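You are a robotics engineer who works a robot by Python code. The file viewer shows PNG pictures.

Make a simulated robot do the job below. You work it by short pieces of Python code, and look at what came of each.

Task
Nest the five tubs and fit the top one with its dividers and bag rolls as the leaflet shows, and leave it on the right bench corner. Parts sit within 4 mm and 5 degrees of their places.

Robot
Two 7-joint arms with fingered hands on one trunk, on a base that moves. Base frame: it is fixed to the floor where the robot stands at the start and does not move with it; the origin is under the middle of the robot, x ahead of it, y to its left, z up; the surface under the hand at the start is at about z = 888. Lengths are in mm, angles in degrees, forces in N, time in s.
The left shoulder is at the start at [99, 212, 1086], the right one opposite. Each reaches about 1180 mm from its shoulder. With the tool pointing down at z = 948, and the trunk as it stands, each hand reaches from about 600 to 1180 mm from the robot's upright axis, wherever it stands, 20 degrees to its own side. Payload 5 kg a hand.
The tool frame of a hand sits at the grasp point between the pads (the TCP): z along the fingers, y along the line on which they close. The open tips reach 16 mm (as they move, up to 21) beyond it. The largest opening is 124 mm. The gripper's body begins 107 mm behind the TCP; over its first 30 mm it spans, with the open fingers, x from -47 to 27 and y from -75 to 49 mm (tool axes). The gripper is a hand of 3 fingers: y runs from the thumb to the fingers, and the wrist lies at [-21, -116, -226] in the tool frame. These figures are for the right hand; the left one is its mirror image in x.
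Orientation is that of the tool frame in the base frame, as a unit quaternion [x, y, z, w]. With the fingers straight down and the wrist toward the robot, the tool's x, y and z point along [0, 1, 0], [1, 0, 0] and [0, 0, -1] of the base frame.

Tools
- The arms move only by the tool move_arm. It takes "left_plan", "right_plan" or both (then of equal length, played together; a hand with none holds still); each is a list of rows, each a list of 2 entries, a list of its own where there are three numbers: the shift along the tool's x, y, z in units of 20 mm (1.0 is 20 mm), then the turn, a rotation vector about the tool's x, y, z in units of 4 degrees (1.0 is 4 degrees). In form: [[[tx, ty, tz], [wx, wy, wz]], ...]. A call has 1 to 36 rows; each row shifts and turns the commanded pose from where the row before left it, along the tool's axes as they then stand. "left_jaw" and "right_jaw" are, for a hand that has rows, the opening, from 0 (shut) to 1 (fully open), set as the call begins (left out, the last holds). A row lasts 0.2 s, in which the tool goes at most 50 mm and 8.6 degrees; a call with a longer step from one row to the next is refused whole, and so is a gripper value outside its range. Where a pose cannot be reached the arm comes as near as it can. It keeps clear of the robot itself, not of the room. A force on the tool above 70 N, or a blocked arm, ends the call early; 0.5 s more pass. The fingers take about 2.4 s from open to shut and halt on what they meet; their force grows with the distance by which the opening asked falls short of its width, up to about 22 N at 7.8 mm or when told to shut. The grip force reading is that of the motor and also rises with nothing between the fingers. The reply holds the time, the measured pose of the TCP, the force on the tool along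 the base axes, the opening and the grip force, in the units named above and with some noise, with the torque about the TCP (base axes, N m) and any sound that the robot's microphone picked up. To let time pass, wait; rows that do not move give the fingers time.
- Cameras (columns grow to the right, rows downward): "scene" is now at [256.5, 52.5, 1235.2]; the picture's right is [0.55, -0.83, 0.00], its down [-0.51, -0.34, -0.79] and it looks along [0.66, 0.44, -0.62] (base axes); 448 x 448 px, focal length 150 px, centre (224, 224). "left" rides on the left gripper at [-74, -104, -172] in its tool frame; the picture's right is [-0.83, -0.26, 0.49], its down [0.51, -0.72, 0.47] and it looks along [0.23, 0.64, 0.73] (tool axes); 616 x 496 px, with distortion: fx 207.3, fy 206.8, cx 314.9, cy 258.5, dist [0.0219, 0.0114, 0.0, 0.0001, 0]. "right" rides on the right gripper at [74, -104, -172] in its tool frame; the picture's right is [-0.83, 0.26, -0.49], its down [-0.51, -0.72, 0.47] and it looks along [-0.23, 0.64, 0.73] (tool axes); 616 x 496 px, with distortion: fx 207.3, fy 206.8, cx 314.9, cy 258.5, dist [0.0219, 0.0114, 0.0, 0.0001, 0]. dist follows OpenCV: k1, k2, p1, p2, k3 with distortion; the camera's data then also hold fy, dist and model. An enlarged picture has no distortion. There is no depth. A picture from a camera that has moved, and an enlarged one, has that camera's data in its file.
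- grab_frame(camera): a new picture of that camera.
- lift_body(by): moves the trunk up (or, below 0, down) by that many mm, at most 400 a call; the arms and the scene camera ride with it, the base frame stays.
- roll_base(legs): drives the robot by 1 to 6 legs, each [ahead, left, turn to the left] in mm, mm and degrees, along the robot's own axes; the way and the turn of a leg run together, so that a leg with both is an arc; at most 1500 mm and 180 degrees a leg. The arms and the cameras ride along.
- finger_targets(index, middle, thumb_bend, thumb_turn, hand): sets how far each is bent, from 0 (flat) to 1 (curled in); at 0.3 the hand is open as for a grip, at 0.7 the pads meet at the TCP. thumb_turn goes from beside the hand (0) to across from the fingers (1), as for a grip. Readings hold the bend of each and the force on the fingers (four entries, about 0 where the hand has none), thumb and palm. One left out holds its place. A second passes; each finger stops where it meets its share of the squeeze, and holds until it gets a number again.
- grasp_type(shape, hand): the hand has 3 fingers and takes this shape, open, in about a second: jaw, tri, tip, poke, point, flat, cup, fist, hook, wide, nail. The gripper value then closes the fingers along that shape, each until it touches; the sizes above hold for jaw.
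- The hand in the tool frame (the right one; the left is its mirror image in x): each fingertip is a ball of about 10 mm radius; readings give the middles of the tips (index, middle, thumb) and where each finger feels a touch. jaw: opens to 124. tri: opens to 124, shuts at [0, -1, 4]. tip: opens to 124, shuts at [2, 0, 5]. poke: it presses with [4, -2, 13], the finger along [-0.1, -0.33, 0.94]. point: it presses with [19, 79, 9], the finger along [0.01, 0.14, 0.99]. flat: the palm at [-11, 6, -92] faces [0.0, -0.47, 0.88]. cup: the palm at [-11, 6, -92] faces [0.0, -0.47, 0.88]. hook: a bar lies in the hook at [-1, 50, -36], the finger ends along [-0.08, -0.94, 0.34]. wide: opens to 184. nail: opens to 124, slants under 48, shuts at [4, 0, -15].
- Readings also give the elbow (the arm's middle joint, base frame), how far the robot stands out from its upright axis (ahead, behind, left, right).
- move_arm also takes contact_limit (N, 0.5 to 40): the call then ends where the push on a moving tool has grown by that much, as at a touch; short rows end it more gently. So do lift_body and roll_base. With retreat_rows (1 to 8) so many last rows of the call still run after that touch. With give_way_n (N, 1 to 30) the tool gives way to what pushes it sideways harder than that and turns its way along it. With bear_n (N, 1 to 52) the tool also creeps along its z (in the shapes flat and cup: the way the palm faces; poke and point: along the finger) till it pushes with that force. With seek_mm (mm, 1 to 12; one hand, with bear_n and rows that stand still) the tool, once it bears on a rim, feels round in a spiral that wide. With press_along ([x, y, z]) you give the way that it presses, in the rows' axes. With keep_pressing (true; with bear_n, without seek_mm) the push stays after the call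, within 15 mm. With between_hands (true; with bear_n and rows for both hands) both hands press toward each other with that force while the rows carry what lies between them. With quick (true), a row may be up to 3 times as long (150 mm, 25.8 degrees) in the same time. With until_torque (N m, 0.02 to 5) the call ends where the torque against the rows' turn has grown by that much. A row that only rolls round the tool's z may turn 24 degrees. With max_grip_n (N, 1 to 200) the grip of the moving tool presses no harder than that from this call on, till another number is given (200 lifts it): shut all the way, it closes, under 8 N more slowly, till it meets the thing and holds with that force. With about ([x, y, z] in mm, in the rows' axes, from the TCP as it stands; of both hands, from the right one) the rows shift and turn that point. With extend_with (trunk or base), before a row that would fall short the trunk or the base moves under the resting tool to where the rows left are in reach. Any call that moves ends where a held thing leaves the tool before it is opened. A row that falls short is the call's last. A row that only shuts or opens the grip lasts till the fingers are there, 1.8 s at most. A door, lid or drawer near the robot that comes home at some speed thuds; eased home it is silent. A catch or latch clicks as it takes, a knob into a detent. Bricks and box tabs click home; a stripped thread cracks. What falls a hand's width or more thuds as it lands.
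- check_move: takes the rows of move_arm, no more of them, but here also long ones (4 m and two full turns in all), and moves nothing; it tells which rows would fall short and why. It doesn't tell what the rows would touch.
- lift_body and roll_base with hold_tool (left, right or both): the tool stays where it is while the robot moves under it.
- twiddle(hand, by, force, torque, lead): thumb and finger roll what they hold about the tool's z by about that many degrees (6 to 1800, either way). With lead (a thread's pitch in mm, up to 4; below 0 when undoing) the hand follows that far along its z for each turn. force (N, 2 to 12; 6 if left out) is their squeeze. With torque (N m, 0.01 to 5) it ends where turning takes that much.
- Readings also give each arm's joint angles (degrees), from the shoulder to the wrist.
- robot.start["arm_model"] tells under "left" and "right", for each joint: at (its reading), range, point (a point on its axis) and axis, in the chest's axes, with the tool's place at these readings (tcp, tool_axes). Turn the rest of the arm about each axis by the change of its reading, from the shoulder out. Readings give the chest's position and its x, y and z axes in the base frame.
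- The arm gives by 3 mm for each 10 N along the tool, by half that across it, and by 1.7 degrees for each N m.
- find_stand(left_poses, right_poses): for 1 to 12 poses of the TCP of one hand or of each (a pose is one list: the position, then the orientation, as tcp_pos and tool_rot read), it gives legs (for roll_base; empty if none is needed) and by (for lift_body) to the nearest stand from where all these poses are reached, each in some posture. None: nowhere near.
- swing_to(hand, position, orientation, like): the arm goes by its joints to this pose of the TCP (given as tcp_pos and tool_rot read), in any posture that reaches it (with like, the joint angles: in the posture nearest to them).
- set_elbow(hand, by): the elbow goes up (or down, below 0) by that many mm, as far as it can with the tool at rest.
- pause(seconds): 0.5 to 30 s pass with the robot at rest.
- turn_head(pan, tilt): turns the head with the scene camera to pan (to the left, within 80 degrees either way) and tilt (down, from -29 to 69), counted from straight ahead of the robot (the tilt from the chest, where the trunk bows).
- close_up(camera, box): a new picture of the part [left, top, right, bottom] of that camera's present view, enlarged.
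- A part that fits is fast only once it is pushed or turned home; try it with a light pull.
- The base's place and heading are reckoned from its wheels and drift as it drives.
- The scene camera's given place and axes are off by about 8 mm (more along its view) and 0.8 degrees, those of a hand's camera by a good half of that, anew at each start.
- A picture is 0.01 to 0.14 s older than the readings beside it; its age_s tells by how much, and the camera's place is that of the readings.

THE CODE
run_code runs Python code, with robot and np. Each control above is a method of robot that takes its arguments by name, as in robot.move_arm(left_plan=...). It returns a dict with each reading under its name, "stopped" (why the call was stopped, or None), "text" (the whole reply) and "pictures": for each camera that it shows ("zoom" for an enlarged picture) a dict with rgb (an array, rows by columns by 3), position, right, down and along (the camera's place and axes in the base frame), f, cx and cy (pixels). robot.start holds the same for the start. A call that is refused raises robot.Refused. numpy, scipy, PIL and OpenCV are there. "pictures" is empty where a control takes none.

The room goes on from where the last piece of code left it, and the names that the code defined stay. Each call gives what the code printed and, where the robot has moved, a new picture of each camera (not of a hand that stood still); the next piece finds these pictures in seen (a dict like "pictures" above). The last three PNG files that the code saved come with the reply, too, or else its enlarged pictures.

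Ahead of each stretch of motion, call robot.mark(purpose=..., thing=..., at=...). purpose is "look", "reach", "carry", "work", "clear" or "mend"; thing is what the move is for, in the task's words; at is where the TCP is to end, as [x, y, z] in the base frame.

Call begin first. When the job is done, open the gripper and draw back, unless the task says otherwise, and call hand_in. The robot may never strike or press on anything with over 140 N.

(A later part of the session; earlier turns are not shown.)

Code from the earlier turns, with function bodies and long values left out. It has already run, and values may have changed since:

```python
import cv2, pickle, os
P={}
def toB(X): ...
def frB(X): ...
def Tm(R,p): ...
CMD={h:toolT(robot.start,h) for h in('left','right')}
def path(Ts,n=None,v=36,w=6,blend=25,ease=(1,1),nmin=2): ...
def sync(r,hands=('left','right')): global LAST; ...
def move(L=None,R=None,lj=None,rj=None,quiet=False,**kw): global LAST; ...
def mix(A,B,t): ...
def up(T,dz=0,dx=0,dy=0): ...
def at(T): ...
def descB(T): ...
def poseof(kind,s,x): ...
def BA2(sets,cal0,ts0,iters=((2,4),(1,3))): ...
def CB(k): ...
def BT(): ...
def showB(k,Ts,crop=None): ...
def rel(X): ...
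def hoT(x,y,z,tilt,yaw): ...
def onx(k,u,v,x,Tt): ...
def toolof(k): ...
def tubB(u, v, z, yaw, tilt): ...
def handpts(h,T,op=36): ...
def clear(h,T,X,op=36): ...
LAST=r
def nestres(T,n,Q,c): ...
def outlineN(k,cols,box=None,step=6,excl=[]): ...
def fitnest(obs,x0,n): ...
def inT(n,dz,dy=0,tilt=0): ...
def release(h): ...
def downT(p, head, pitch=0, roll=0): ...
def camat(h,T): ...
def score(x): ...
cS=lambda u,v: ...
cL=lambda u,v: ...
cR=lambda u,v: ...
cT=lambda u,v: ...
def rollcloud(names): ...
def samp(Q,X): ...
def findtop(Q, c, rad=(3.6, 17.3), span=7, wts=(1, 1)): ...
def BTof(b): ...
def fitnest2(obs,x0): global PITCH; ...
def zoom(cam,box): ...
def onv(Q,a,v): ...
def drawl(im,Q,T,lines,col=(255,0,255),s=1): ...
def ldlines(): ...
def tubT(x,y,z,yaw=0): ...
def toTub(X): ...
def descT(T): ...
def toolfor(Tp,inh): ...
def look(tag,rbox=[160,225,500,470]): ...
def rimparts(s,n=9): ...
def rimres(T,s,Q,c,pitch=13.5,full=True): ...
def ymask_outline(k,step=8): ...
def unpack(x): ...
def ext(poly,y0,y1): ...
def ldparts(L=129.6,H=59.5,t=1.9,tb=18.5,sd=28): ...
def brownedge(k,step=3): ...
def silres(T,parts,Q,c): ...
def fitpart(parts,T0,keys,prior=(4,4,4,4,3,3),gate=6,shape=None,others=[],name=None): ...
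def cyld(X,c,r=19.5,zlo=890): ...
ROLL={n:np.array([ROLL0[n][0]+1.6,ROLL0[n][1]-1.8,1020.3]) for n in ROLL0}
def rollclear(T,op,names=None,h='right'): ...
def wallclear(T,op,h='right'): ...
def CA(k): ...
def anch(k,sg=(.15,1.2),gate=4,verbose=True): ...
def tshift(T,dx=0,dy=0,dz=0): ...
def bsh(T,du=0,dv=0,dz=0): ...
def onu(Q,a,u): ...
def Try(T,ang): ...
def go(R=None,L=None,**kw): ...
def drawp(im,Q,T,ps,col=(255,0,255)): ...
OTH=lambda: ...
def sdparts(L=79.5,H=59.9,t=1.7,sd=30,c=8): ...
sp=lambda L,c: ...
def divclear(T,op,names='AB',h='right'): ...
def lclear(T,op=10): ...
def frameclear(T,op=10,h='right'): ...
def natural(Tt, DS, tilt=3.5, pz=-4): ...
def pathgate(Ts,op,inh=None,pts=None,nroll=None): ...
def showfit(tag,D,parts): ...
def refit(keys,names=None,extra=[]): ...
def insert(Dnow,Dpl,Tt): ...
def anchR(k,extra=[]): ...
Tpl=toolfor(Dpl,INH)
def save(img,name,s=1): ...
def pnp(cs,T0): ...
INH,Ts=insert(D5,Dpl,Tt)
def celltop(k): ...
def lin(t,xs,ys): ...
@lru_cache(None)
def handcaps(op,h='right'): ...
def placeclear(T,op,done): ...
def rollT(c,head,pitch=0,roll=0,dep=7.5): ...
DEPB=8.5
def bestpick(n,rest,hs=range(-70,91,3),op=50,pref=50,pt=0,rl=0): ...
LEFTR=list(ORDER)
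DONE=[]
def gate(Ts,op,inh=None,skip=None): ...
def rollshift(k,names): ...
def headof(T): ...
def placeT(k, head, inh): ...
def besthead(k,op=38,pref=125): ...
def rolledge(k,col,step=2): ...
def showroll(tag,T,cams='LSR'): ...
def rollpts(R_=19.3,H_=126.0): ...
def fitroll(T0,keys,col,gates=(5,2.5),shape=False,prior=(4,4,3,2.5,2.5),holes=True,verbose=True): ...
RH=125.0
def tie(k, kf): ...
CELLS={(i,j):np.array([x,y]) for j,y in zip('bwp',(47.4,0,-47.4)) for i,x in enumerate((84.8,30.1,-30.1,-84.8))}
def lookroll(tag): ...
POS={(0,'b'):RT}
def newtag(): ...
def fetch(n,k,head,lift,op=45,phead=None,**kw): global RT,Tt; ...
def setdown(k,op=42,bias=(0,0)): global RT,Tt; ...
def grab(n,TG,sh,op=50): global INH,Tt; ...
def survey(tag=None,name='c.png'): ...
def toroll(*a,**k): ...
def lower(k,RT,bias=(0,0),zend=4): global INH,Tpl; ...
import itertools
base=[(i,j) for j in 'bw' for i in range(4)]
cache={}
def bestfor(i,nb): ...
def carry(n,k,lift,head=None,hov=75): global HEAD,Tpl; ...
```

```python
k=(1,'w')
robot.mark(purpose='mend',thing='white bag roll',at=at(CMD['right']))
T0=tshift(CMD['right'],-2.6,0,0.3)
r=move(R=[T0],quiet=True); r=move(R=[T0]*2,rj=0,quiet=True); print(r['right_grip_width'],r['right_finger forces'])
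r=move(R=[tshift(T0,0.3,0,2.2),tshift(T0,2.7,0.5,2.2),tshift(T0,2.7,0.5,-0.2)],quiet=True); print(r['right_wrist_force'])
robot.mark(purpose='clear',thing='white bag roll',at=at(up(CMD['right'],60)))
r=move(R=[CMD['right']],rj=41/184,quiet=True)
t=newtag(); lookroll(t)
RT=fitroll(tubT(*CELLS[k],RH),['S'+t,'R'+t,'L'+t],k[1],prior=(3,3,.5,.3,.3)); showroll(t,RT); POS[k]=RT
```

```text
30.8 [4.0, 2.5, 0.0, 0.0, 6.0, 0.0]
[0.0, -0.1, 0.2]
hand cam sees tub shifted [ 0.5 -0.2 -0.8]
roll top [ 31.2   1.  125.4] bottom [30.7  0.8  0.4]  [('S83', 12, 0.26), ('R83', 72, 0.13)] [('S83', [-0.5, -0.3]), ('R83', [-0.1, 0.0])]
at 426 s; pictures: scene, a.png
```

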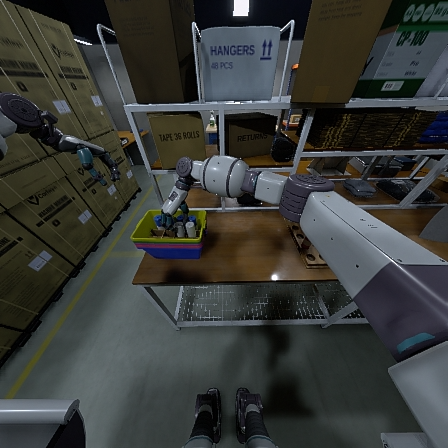

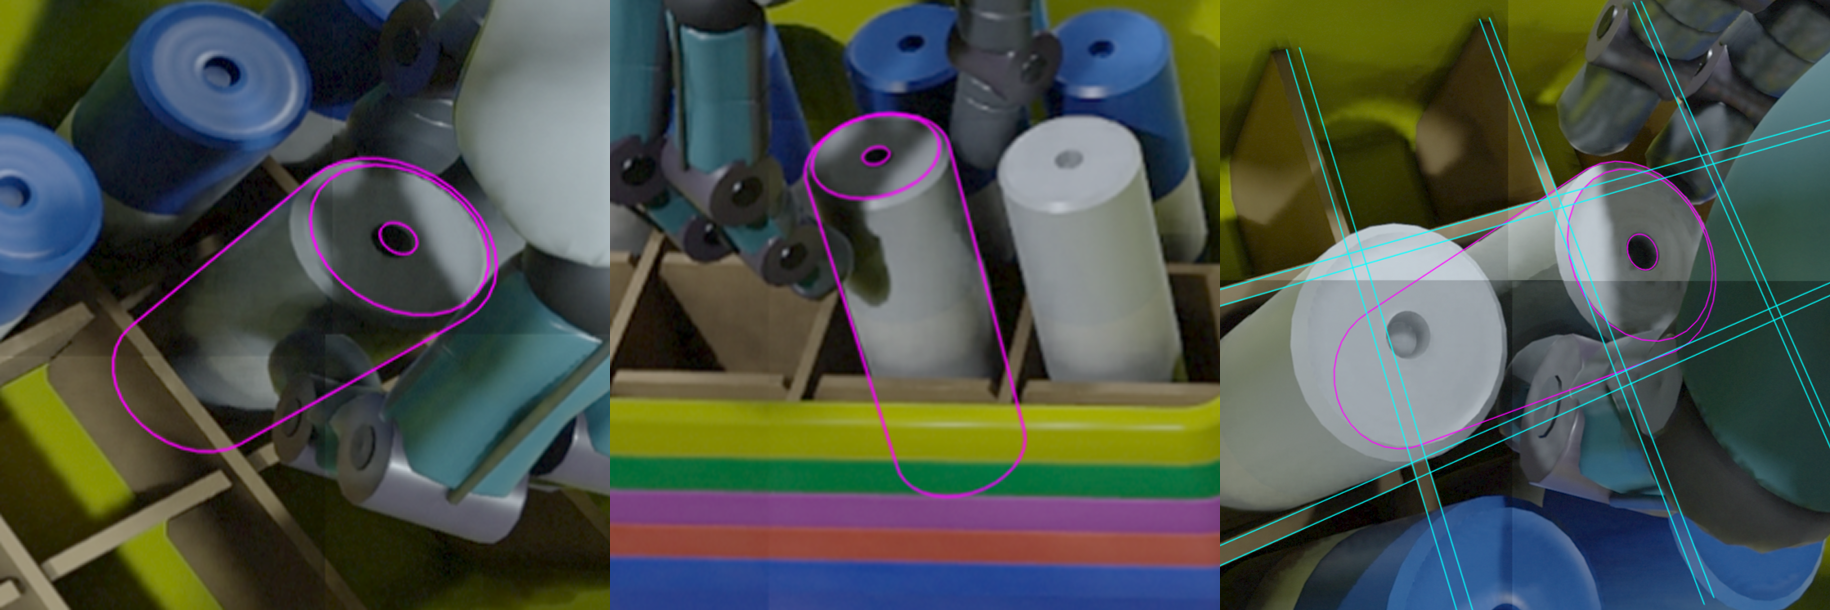

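```python
def rolledge(k,col,step=2):
    im=cv2.GaussianBlur(P[k]['rgb'],(0,0),0.8).astype(float); R_,G_,B_=im[...,0],im[...,1],im[...,2]; mx=im.max(2); mn=im.min(2)
    yel=(G_>0.9*R_)&(G_<1.35*R_)&(B_<0.3*G_)&(G_>10); br=(R_>1.15*G_)&(B_>0.3*G_)&(B_<0.8*G_)&(R_>12)
    wh=(mx-mn<0.3*mx)&(mx>25); bl=(B_>1.3*G_+2)&(B_>1.8*R_+2); pk=(R_>1.35*G_)&(B_>1.0*G_)&(R_>20)
    m={'b':bl,'p':pk,'w':wh}[col]|wh; bg=yel|br
    if col!='b': bg=bg|bl
    ky=np.ones((3,3),np.uint8); op_=lambda a:cv2.morphologyEx(a.astype(np.uint8),cv2.MORPH_OPEN,ky)
    def edge(m,bg):
        dy=cv2.distanceTransform(1-op_(bg),cv2.DIST_L2,5); db=cv2.distanceTransform(1-op_(m),cv2.DIST_L2,5); return (dy+db<=5)&(np.abs(dy-db)<=1.0)
    e=edge(m,bg)
    if col=='p': e|=edge(pk,wh)
    v,u=np.nonzero(e); return np.stack([u,v],1)[::step].astype(float)
fetch('L1',(2,'w'),bestpick('L1',[m for m in LEFTR if m!='L1'],op=46,pref=72),[(0,0,55,0),(30,-150,165,0.25)],op=47)
```

```text
L1 heading 71 clear 26.4
21 {'tub': 2.3, 'roll': 18.8, 'frame': 77.5, 'left': 211}
{'L1': ([0.7, -1.1], 2.5), 'R0': ([0.5, -1.0], 2.5), 'R2': ([1.0, -0.9], 2.8), 'L0': ([-1.3, -3.0], 1.3)}
shift [ 0.7 -1.1]
(0, 'b') L [-1.2  0.9] 2.9 S [0.3 1.2] 2.9 tri [-0.2  1.4 -0.7]
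(1, 'b') L [-2.7  2.3] 2.5 S [-1.5  2.4] 2.7 tri [-1.9  2.7 -0.7]
(2, 'b') L [-2.1 -0.1] 2.5 S [-0.8 -0. ] 2.6 tri [-1.4  0.3 -0.7]
(3, 'b') L [0.6 0.7] 2.4 S [1.2 0.5] 2.8 tri [ 0.8  0.9 -0.4]
(0, 'w') L [-1.2  1.1] 3.2 S [0.1 1.4] 2.9 tri [-0.3  1.5 -0.6]
(1, 'w') L [0. 1.] 3.1 S [1.2 1.4] 3.0 tri [ 0.7  1.4 -0.5]
at grasp err (tool) [1.3 0.8 0.1] w 44.9 ff [0.0, 0.0, 0.0, 0.0, 0.0, 0.0]
grip w 29.9 gf 8.6 [4.4, 3.8, 0.0, 0.0, 8.1, 0.0] [[4.7, 16.1, 5.3], [-13.9, 17.6, 4.9], [-1.5, -19.4, 3.1]]
inh [-5.1 -0.9 -4.1]
(2, 'w') heading 130 clear 8.0
26 {'tub': 55.9, 'roll': 28.1, 'frame': 78.8, 'left': 134, 'p-roll': 31.9, 'p-rim': 27.6, 'p-done': 10.0}
first rows [[-0.0, -0.0, 6.0], [0.0, 0.0, 22.0], [1.0, -4.0, 48.0], [5.0, -27.0, 75.0]]
t 439.0 stopped: None | base [2196.4, 575.4, -163.8] out [793.0, 260.0, 726.0, 279.0] trunk [-561.0, 2.0]
  right tcp [1664.9, 130.4, 1143.8] off [0.77 3.06 2.91] 0.4deg F [0.1, -0.2, -1.5] M [0.02, -0.02, 0.0] w 29.3 gf 12.3 ff [5.9, 5.5, 0.0, 0.1, 10.6, 0.0]
    q [93.9, -1.3, -85.1, 60.3, 118.8, -79.5, -71.3] elbow [1689.1, 599.6, 1353.1] tips [[7.6, 21.5, 5.1], [-16.6, 24.0, 4.9], [0.2, -27.1, 3.4]]
  * right_touch [[5.0, 14.3, 4.9], [-14.1, 17.0, 5.0], [-2.4, -18.7, 2.9]]
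  * right joints allow a turn about the tool's z of [230.0, -60.0]
hand cam sees tub shifted [ 1.9 -0.3 -0.5]
roll top [-27.1  -0.2 202.6] bottom [-25.   -3.5  77.7]  [('L86', 134, 0.31), ('S86', 177, 0.37), ('R86', 104, 0.22)] [('S86', [1.1, 0.4]), ('R86', [0.2, -0.2])]
in hand [-7.1 -2.5 -5.2]
at 439 s; pictures: scene, right, b.png, c.png, a.png
```

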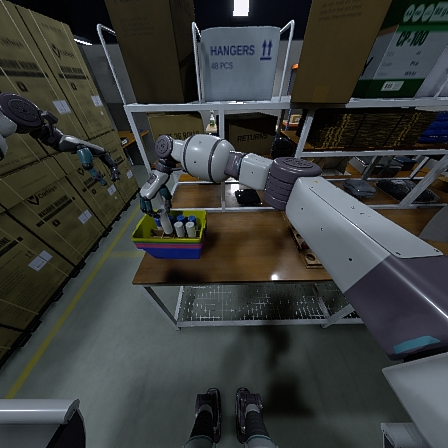

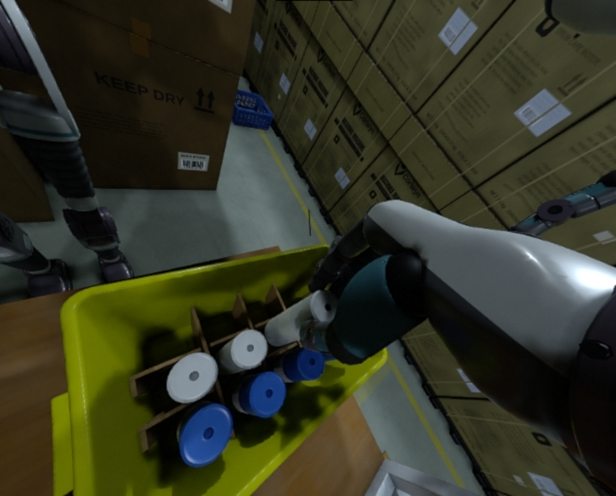

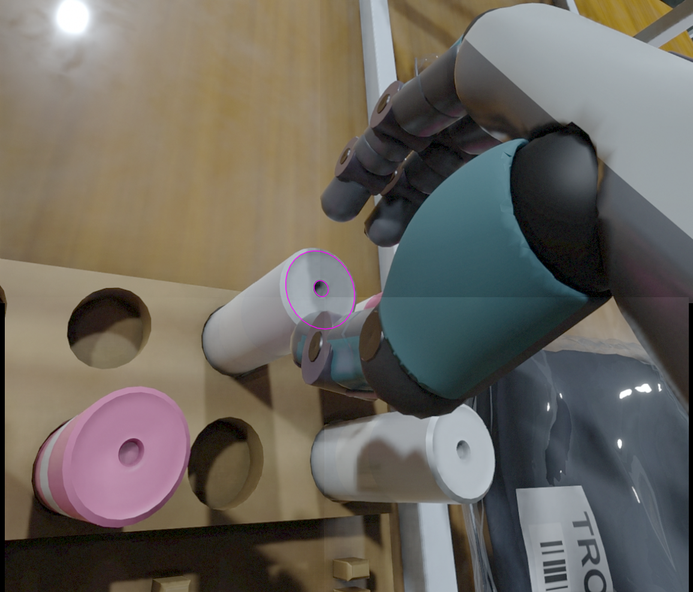

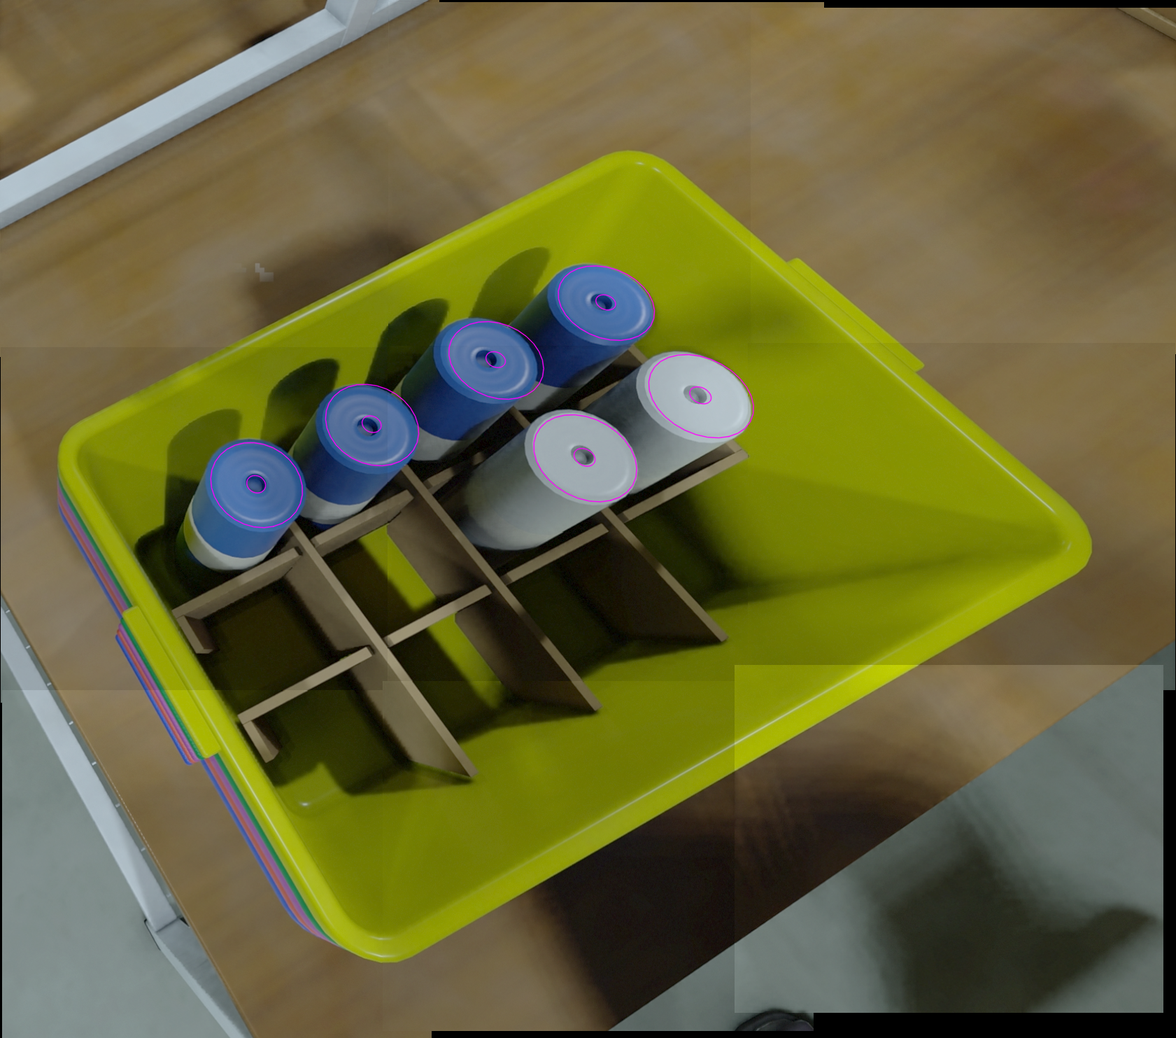

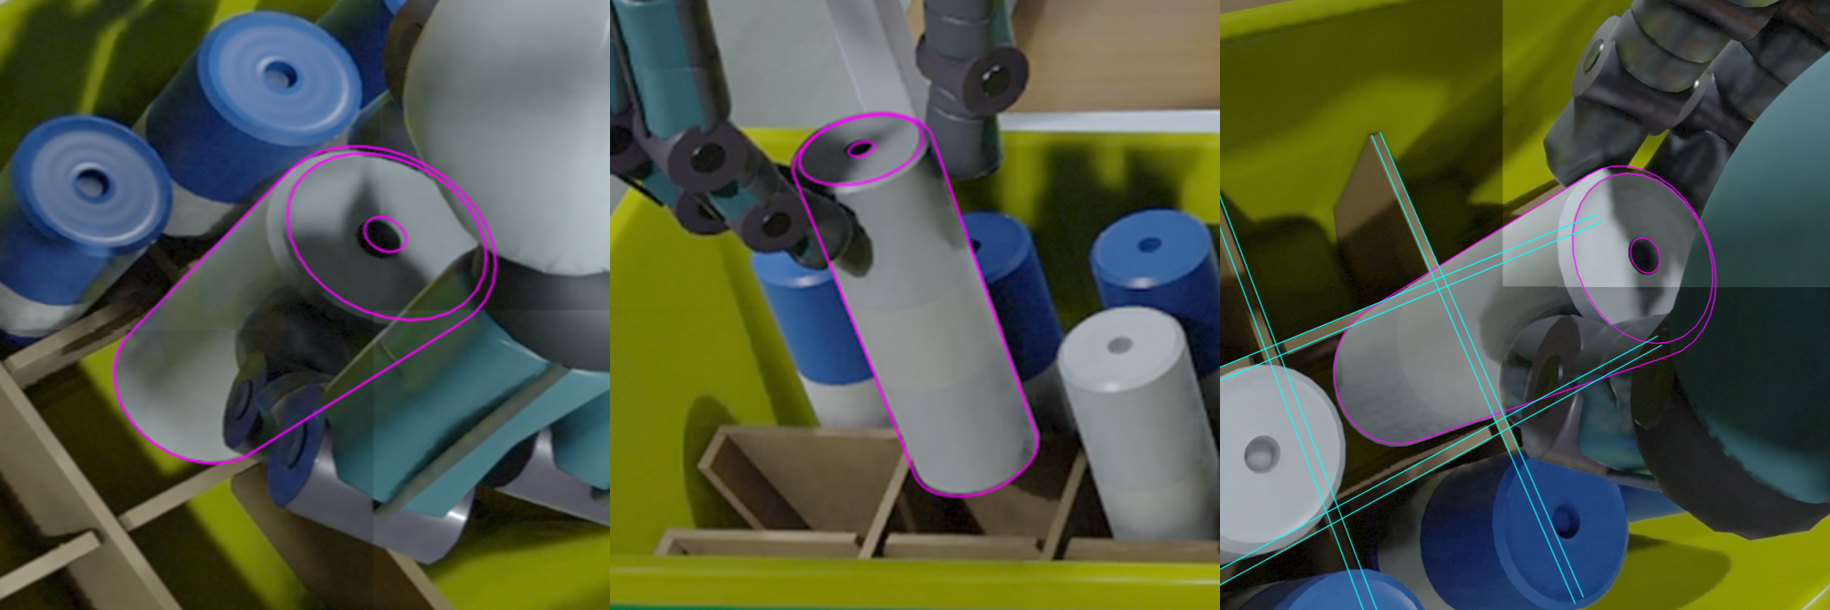

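```python
setdown((2,'w'),op=41,bias=np.array([0.5,-0.6]))
```

```text
finger room 4.2
hand cam sees tub shifted [-2.2 -0.4 -0.3]
roll top [-31.6  -0.4 129.1] bottom [-32.9  -0.1   4.1]  [('S87', 73, 0.47), ('R87', 29, 0.18), ('L87', 31, 0.46)] [('S87', [-0.1, -0.5]), ('R87', [1.9, 0.1])]
trim [ 2.5 -0.3] drop 4.1
t 443.9 stopped: stopped in row 3 (right hand): the force on the tool changed by as much as was asked; the commanded pose now lies on the row's line, as far along as the tool got | base [2196.4, 575.4, -163.8] out [789.0, 260.0, 726.0, 279.0] trunk [-561.0, 2.0]
  right tcp [1664.9, 128.0, 1064.5] off [0.24 0.58 3.92] 0.4deg F [0.0, -0.2, 0.5] M [0.01, 0.01, 0.02] w 28.2 gf 12.4 ff [5.1, 6.1, 0.1, 0.1, 11.1, 0.0]
    q [89.1, -1.0, -87.6, 60.5, 116.2, -74.6, -75.1] elbow [1692.0, 605.2, 1310.4] tips [[9.5, 22.1, 5.1], [-16.6, 24.0, 4.9], [0.2, -27.1, 3.4]]
  * right_touch [[5.3, 15.5, 5.1], [-13.9, 16.7, 5.0], [-1.8, -19.7, 3.1]]
  * right joints allow a turn about the tool's z of [230.0, -60.0]
  * stopped in row 3 (right hand) the force on the tool changed by as much as was asked; the commanded pose now lies on the row's line, as far along as the tool got
released: w 41.3 ff [0.1, 0.0, 0.0, 0.0, 0.0, 0.0]
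hand cam sees tub shifted [-0.2 -1.1 -0.7]
roll top [-30.6   1.6 125.5] bottom [-31.5  -0.1   0.5]  [('S88', 61, 0.42), ('R88', 75, 0.24), ('L88', 31, 0.87)] [('S88', [-0.0, -0.6]), ('R88', [1.5, -0.9])]
at 445 s; pictures: scene, right, a.png
```

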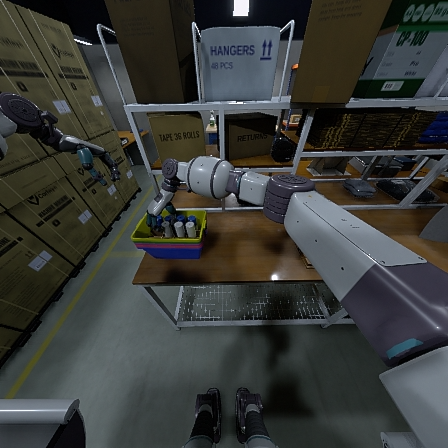

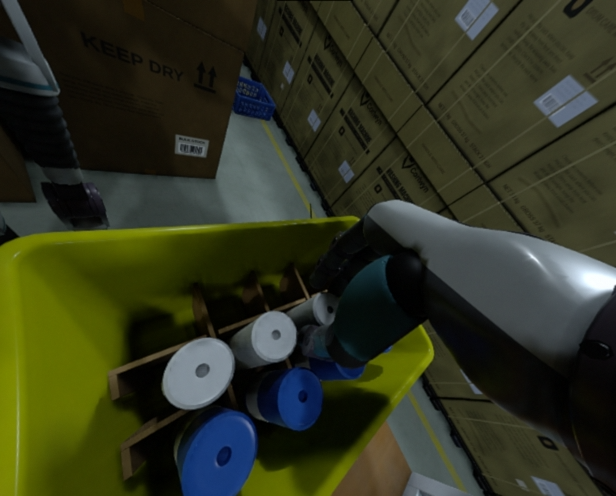

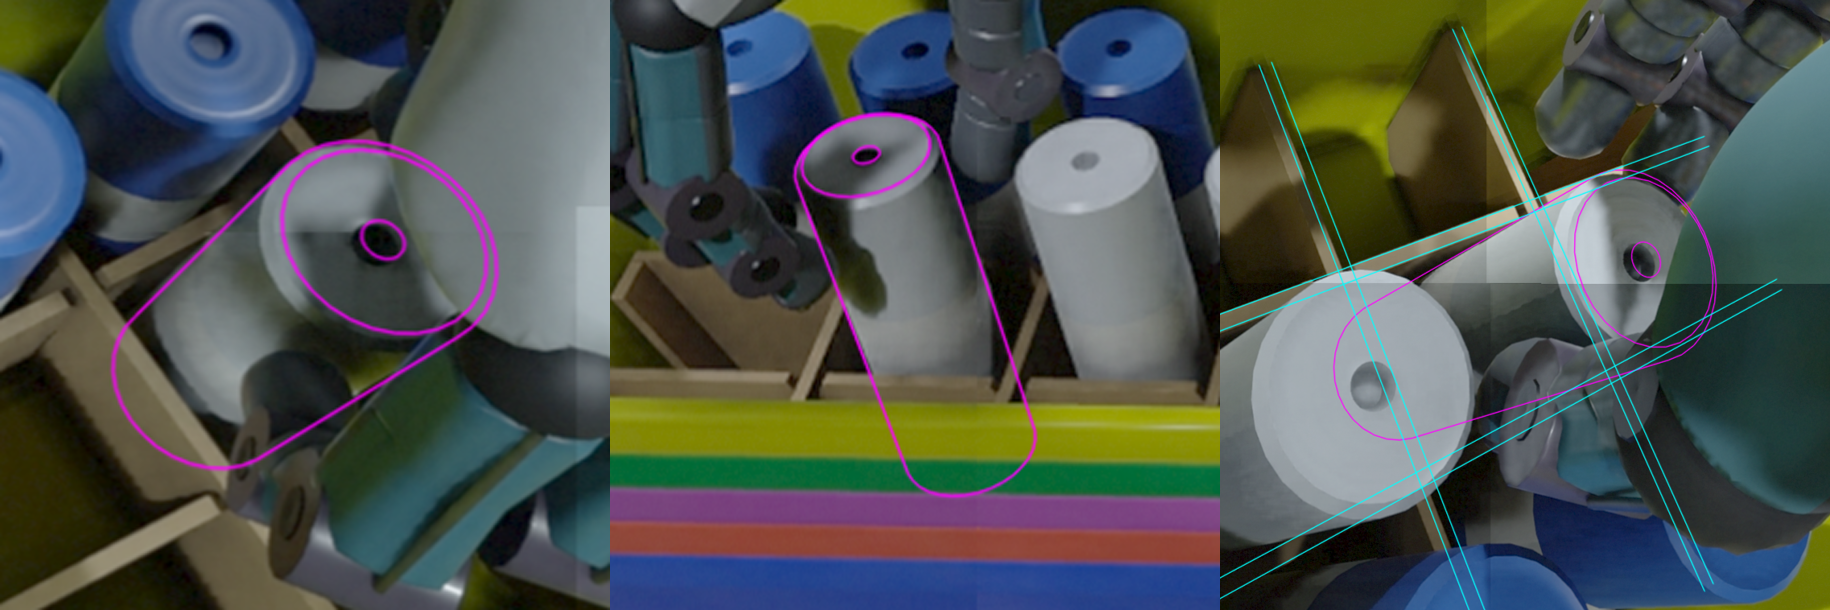

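```python
import inspect
h=bestpick('R0',['L0','R2','R3','L4'],pref=40); hp=besthead((3,'w'))
```

```text
R0 heading 35 clear 9.4
(3, 'w') heading 136 clear 5.1
at 445 s; pictures: none, as the robot has not moved
```

```python
def dry(n,k,h,lift,ph,pt=0,rl=0,hov=75):
    T0=rollT(ROLL[n],h,pt,rl,DEPB); inh=np.linalg.inv(T0)@Tm(np.eye(3),frB(ROLL[n]))
    Tp=placeT(k,ph,inh); Tq=tshift(Tp,0,{'b':0,'w':-1.5,'p':-3}[k[1]],0)
    top=up(Tq,158); mid=mix(T0,top,0.72); mid[2,3]=top[2,3]+2
    ws=[T0]+[bsh(Tm(mix(T0,top,f_)[:3,:3],T0[:3,3]),du,dv,dz) for du,dv,dz,f_ in lift]+[mid,top,up(Tq,hov)]
    Ts=path(ws,v=42,w=7.5,blend=30,ease=(1.5,1.3))
    g=gate(Ts,32,inh,skip=n); print('place clear',placeclear(Tp,40,DONE),descB(Tp)); return Ts
Ts=dry('R0',(3,'w'),35,[(0,0,58,0),(70,-15,120,0.08),(120,-160,175,0.3)],136)
```

```text
30 {'tub': 57.0, 'roll': 10.0, 'frame': 29.6, 'left': 86, 'p-roll': 22.5, 'p-rim': 26.2, 'p-done': 10.0}
place clear 5.0662521771639835 (array([1228.55,  100.64, 1067.49]), array([180.,   0.,  46.]))
at 445 s; pictures: none, as the robot has not moved
```

```python
fetch('R0',(3,'w'),35,[(0,0,58,0),(70,-15,120,0.08),(120,-160,175,0.3)],phead=136)
```

```text
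24 {'tub': 1.6, 'roll': 18.8, 'frame': 7.0, 'left': 153}
{'R0': ([-0.4, -1.3], 2.5), 'L0': ([-0.3, -1.2], 2.9)}
shift [-0.4 -1.3]
(0, 'b') L [-1.2  0.9] 2.9 S [0.4 0.9] 2.8 tri [-0.1  1.4 -0.9]
(1, 'b') L [-2.5  2.3] 2.5 S [-1.3  2.4] 2.8 tri [-1.8  2.7 -0.7]
(2, 'b') L [-2.1 -0.1] 2.5 S [-1.  0.] 2.7 tri [-1.5  0.3 -0.6]
(3, 'b') L [0.6 0.7] 2.5 S [1.2 0.5] 2.7 tri [ 0.8  0.9 -0.4]
(0, 'w') L [-1.2  1.1] 3.2 S [0.3 1.2] 3.0 tri [-0.2  1.5 -0.8]
(1, 'w') L [0. 1.] 3.1 S [1.3 1.1] 3.0 tri [ 0.8  1.3 -0.6]
(2, 'w') L [-1.9  1.5] 3.1 S [-0.8  1.6] 2.9 tri [-1.3  1.8 -0.5]
at grasp err (tool) [1.7 1.3 0.3] w 44.5 ff [0.1, 0.0, 0.0, 0.1, 0.0, 0.0]
grip w 32.3 gf 9.3 [3.9, 2.4, 0.0, 0.1, 6.7, 0.1] [[6.6, 17.8, 4.5], [-12.7, 18.5, 3.1], [0.0, -19.5, 2.7]]
inh [-5.9 -1.1 -3.2]
30 {'tub': 55.9, 'roll': 6.7, 'frame': 27.2, 'left': 88, 'p-roll': 20.8, 'p-rim': 26.3, 'p-done': 10.0}
first rows [[0.0, 0.0, 6.0], [-0.0, 0.0, 23.0], [3.0, -1.0, 49.0], [24.0, -5.0, 79.0]]
t 459.9 stopped: None | base [2196.4, 575.4, -163.8] out [807.0, 260.0, 726.0, 290.0] trunk [-561.0, 2.0]
  right tcp [1674.6, 74.0, 1141.2] off [-2.87 -1.2  -0.59] 0.4deg F [-0.5, -0.7, -1.6] M [-0.02, -0.02, 0.01] w 31.6 gf 12.2 ff [5.6, 3.2, 0.0, 0.0, 9.1, 0.1]
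    q [94.2, -12.2, -85.1, 44.4, 120.2, -85.1, -80.7] elbow [1732.6, 518.1, 1357.9] tips [[8.8, 22.8, 4.5], [-15.6, 25.3, 4.5], [-0.2, -27.1, 3.3]]
  * right_touch [[4.6, 16.7, 4.9], [-12.0, 17.5, 4.0], [-1.3, -18.1, 3.6]]
  * right joints allow a turn about the tool's z of [200.0, -20.0]
hand cam sees tub shifted [ 1.5 -0.6 -0.9]
roll top [-86.3   0.2 201.3] bottom [-83.6   1.2  76.3]  [('L91', 49, 0.65), ('S91', 197, 0.28), ('R91', 141, 0.15)] [('S91', [0.1, 0.4]), ('R91', [0.2, -0.2])]
in hand [-5.8  1.1 -6.5]
at 460 s; pictures: scene, right, b.png, c.png, a.png
```

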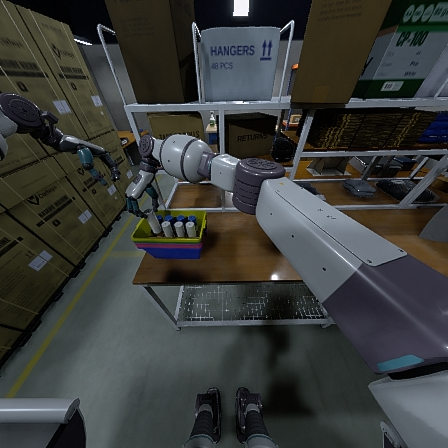

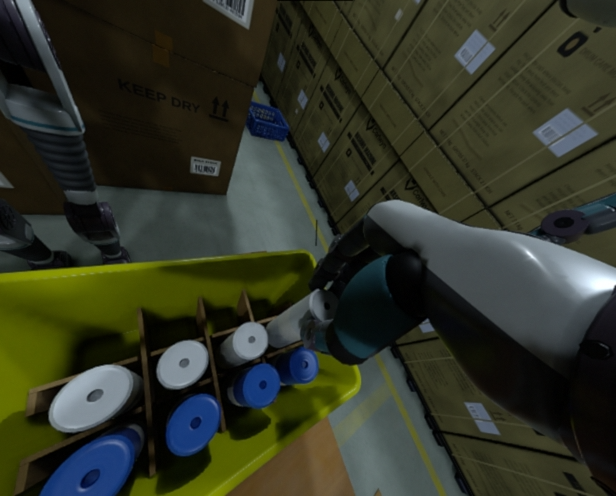

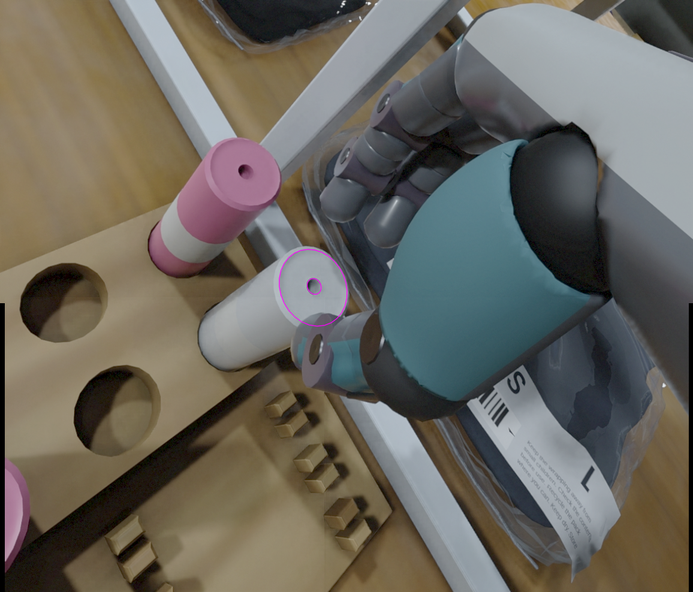

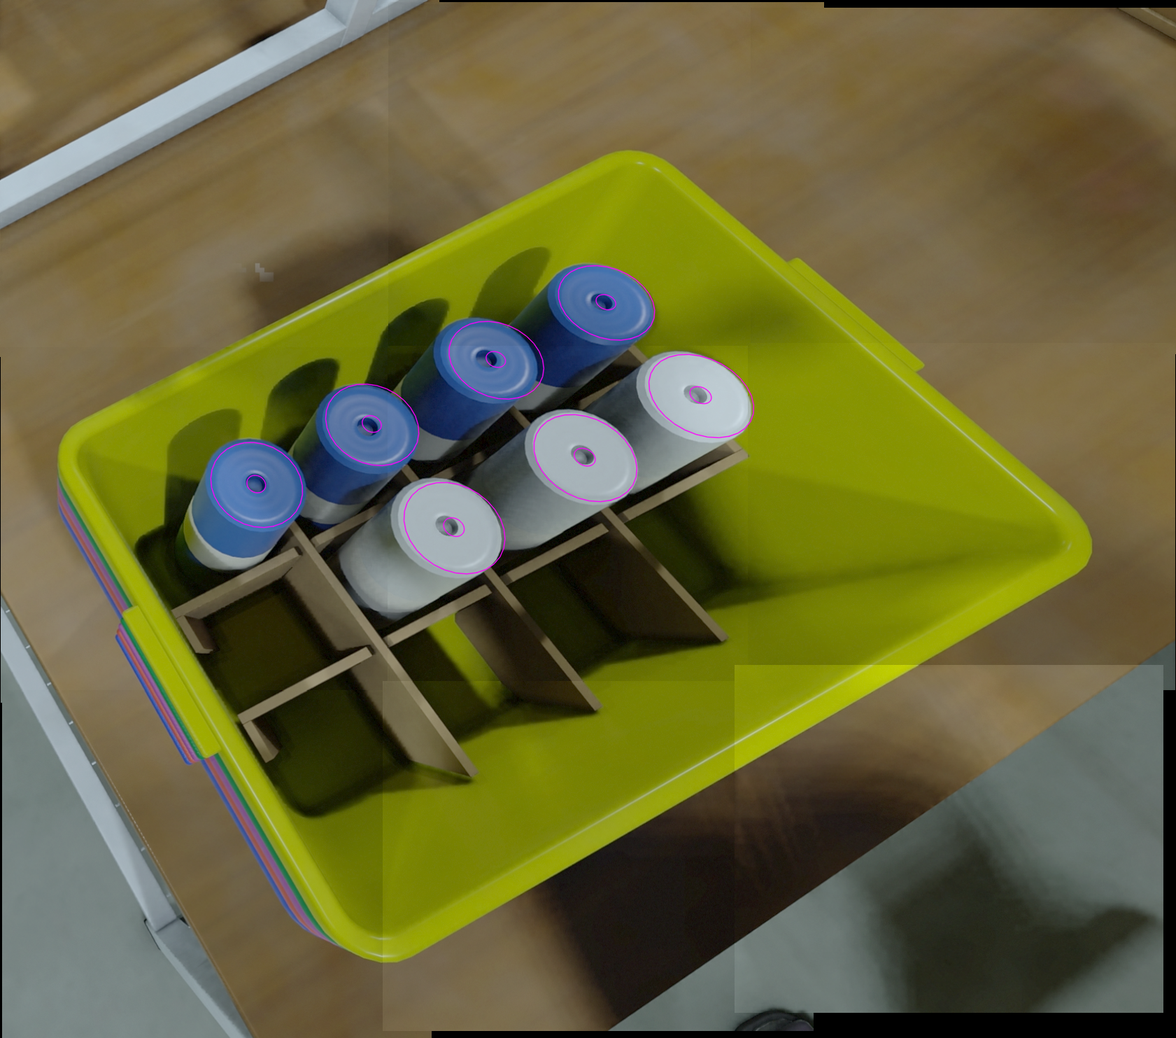

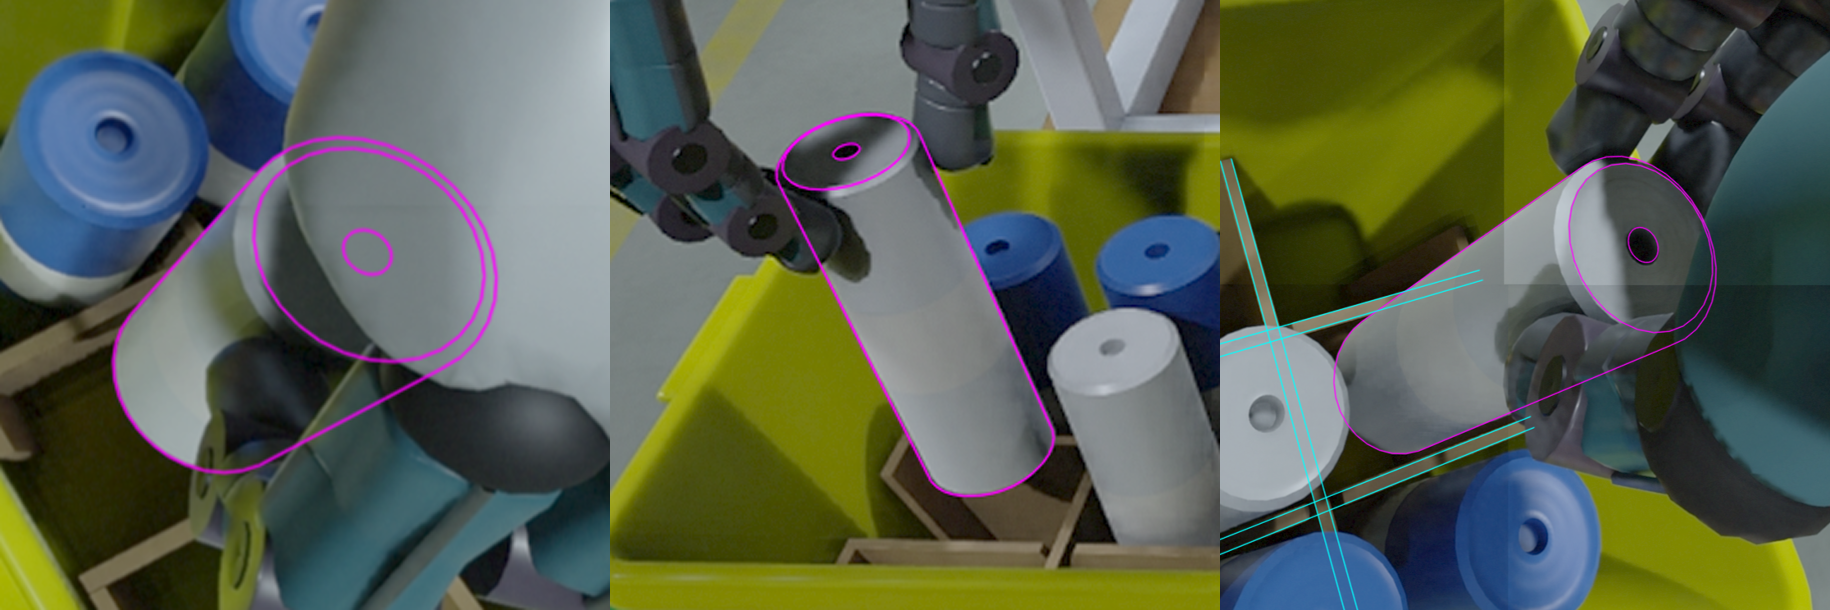

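```python
setdown((3,'w'),op=41,bias=np.array([0.8,-1.3]))
```

```text
finger room 2.6
hand cam sees tub shifted [-0.5 -1.4 -0.8]
roll top [-82.8  -1.5 130.3] bottom [-84.   -1.5   5.4]  [('S92', 75, 0.43), ('R92', 29, 0.7), ('L92', 16, 0.34)] [('S92', [-0.2, -0.5]), ('R92', [1.7, 0.1])]
trim [-0.7  0.2] drop 5.3
t 464.6 stopped: stopped in row 3 (right hand): the force on the tool changed by as much as was asked; the commanded pose now lies on the row's line, as far along as the tool got | base [2196.4, 575.4, -163.8] out [808.0, 260.0, 726.0, 290.0] trunk [-561.0, 2.0]
  right tcp [1676.3, 76.1, 1066.0] off [-2.08 -0.83  4.4 ] 0.2deg F [0.3, 0.3, -0.5] M [0.01, -0.01, 0.01] w 32.6 gf 12.4 ff [7.3, 4.3, 0.0, 0.0, 10.2, 0.0]
    q [88.9, -11.9, -86.3, 43.8, 118.0, -82.1, -84.4] elbow [1734.0, 524.7, 1310.2] tips [[7.6, 22.8, 5.1], [-15.0, 25.3, 3.7], [1.2, -27.0, 2.9]]
  * right_touch [[4.6, 17.4, 4.9], [-12.1, 18.2, 4.5], [-0.3, -18.8, 2.8]]
  * right joints allow a turn about the tool's z of [200.0, -20.0]
  * stopped in row 3 (right hand) the force on the tool changed by as much as was asked; the commanded pose now lies on the row's line, as far along as the tool got
released: w 42.3 ff [0.0, 0.1, 0.0, 0.1, 0.0, 0.0]
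hand cam sees tub shifted [-0.7 -0.9 -0.6]
roll top [-83.8  -0.9 124.8] bottom [-83.9   2.1  -0.2]  [('S93', 91, 0.37), ('R93', 75, 0.25), ('L93', 14, 0.42)] [('S93', [-0.1, -0.2]), ('R93', [1.6, -0.1])]
at 466 s; pictures: scene, right, a.png
```

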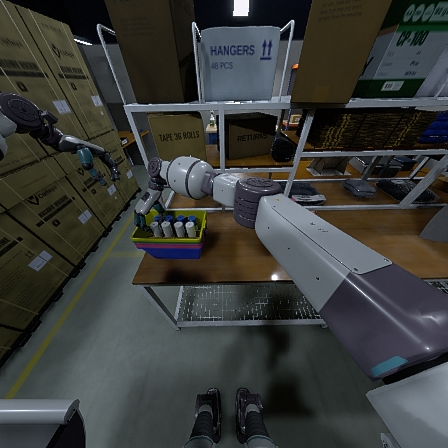

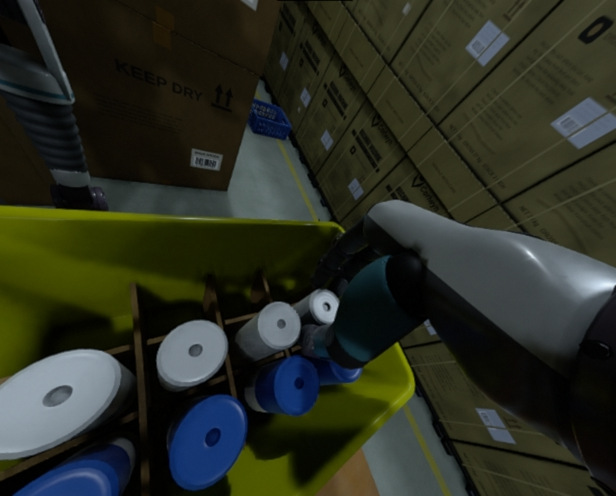

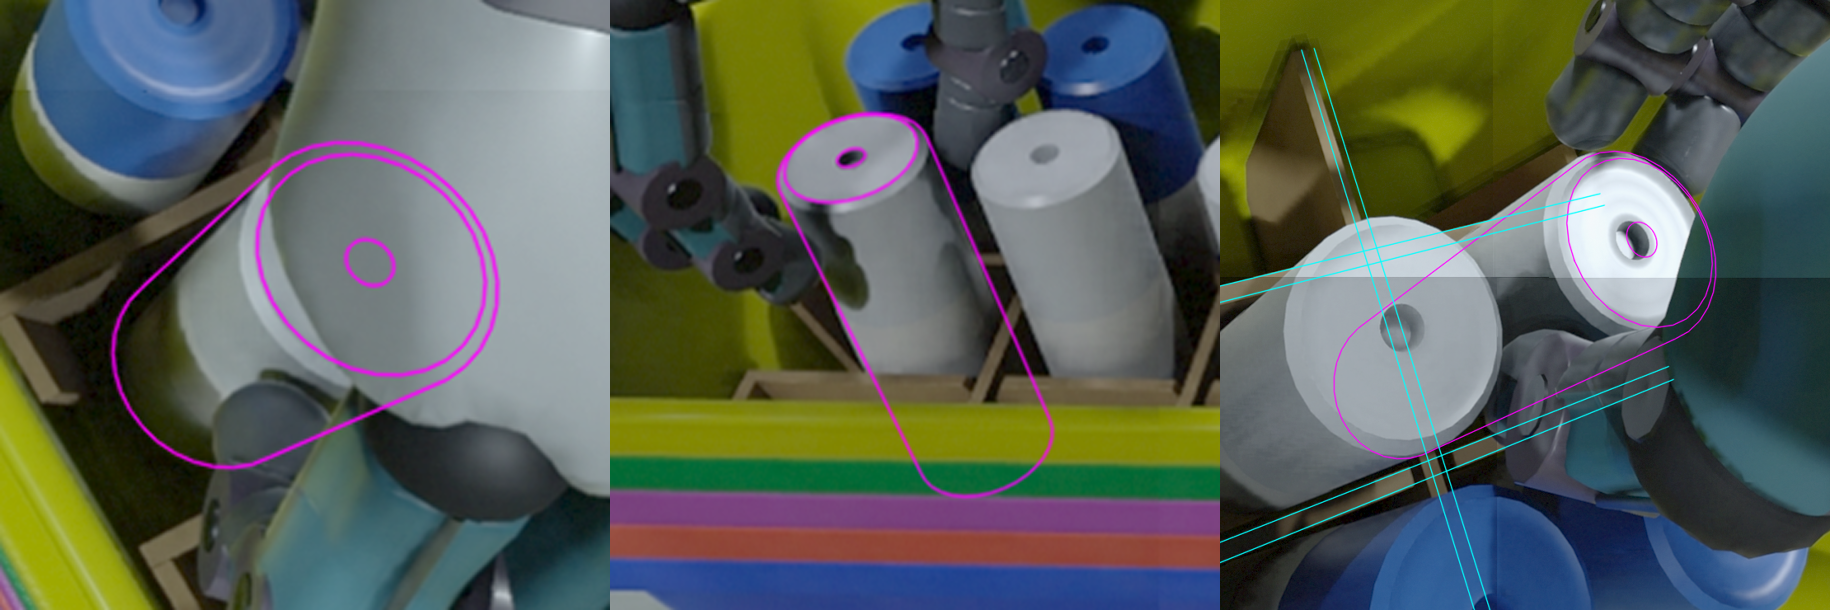

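```python
h=bestpick('L4',['L0','R2','R3'],pref=60); hp=besthead((0,'p'),op=40)
Ts=dry('L4',(0,'p'),h,[(0,0,55,0),(20,-150,165,0.25)],hp)
for k,done in [((1,'p'),[(0,'p')]),((2,'p'),[(0,'p'),(1,'p')]),((3,'p'),[(0,'p'),(1,'p'),(2,'p')])]:
    res=[]
    for pt in(-10,-5,0,5,10):
        for rl in(-12,-6,0,6,12):
            sc={h_:placeclear(rollT(celltop(k),h_,pt,rl,DEPB),39,DONE+done) for h_ in range(44,150,4)}
            hb=max(sc,key=sc.get); res.append((round(sc[hb],1),hb,pt,rl))
    print(k,sorted(res,reverse=True)[:6],[r for r in res if r[2]==0 and r[3]==0])
```

```text
L4 heading 59 clear 67.1
(0, 'p') heading 110 clear 7.9
23 {'tub': 53.1, 'roll': 62.5, 'frame': 241.7, 'left': 244, 'p-roll': 55.4, 'p-rim': 27.2, 'p-done': 12.1}
place clear 7.852492436940128 (array([1284.11,  266.51, 1067.49]), array([180.,   0.,  20.]))
(1, 'p') [(3.2, 132, 5, 12), (3.0, 128, 5, 6), (3.0, 128, 0, 12), (2.6, 124, -5, 12), (2.1, 60, 5, -12), (2.0, 60, 10, -12)] [(0.3, 124, 0, 0)]
(2, 'p') [(6.2, 124, 5, 12), (5.3, 120, -5, 12), (4.8, 124, 5, 6), (4.7, 124, 0, 12), (4.7, 116, -10, 12), (4.2, 116, -10, 6)] [(2.4, 120, 0, 0)]
(3, 'p') [(3.0, 128, 5, 6), (2.7, 132, 5, 12), (2.2, 60, 0, -12), (2.2, 60, -10, 12), (2.1, 60, 5, -12), (2.1, 60, 0, -6)] [(2.0, 60, 0, 0)]
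at 466 s; pictures: none, as the robot has not moved
```

```python
fetch('L4',(0,'p'),75,[(0,0,55,0),(20,-150,165,0.25)],phead=110)
```

```text
23 {'tub': 2.8, 'roll': 18.8, 'frame': 146.2, 'left': 108}
{'L4': ([-0.8, -0.6], 2.5), 'R3': ([-1.0, -0.5], 2.6), 'R2': ([-1.1, -0.7], 2.8)}
shift [-0.8 -0.6]
(0, 'b') L [-1.2  0.9] 2.9 S [0.4 0.9] 2.8 tri [-0.1  1.4 -0.9]
(1, 'b') L [-2.5  2.3] 2.5 S [-1.3  2.4] 2.9 tri [-1.8  2.7 -0.7]
(2, 'b') L [-2.1 -0.1] 2.5 S [-0.8 -0. ] 2.7 tri [-1.4  0.3 -0.7]
(3, 'b') L [0.6 0.7] 2.4 S [1.2 0.7] 2.7 tri [ 0.9  0.9 -0.4]
(0, 'w') L [-1.2  1.1] 3.3 S [0.3 1.4] 3.0 tri [-0.1  1.5 -0.7]
(1, 'w') L [0. 1.] 3.1 S [1.4 1.3] 3.0 tri [ 0.9  1.4 -0.6]
(2, 'w') L [-1.9  1.5] 3.2 S [-0.8  1.8] 2.9 tri [-1.3  1.9 -0.5]
(3, 'w') L [ 0.5 -1.4] 3.0 S [ 1.2 -1.1] 3.1 tri [ 0.8 -1.1 -0.3]
at grasp err (tool) [ 1.5 -0.8 -0.9] w 45.9 ff [0.0, 0.0, 0.1, 0.0, 0.1, 0.0]
grip w 31.0 gf 8.3 [3.9, 2.3, 0.0, 0.1, 6.4, 0.0] [[5.0, 16.4, 4.7], [-12.9, 17.1, 4.2], [-2.2, -19.2, 2.9]]
inh [-5.2  0.4 -2.8]
22 {'tub': 52.6, 'roll': 59.6, 'frame': 241.7, 'left': 246, 'p-roll': 55.4, 'p-rim': 27.1, 'p-done': 11.5}
first rows [[-0.0, 0.0, 6.0], [0.0, -0.0, 23.0], [1.0, -5.0, 50.0], [4.0, -30.0, 77.0]]
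t 479.0 stopped: None | base [2196.4, 575.4, -163.8] out [784.0, 260.0, 726.0, 413.0] trunk [-561.0, 2.0]
  right tcp [1683.6, 249.8, 1137.2] off [-0.92 -0.61 -4.99] 0.4deg F [0.0, -0.9, -0.8] M [-0.02, 0.0, 0.0] w 30.1 gf 12.2 ff [6.4, 3.7, 0.0, 0.1, 8.7, 0.1]
    q [93.0, 19.3, -85.9, 90.7, 110.6, -64.7, -43.9] elbow [1654.5, 766.4, 1345.8] tips [[7.9, 22.0, 5.9], [-14.8, 25.0, 4.7], [0.4, -27.0, 3.2]]
  * right_touch [[5.1, 16.1, 5.2], [-12.9, 18.1, 5.0], [-1.9, -19.9, 2.8]]
  * right joints allow a turn about the tool's z of [200.0, -140.0]
hand cam sees tub shifted [ 0.6 -0.4 -1.7]
roll top [ 84.5 -48.1 196. ] bottom [ 86.1 -48.3  71. ]  [('L96', 295, 0.49), ('S96', 261, 0.65), ('R96', 264, 0.28)] [('S96', [-0.3, 0.1]), ('R96', [0.2, -0.1])]
in hand [-6.4  0.3 -5.3]
at 479 s; pictures: scene, right, b.png, c.png, a.png
```

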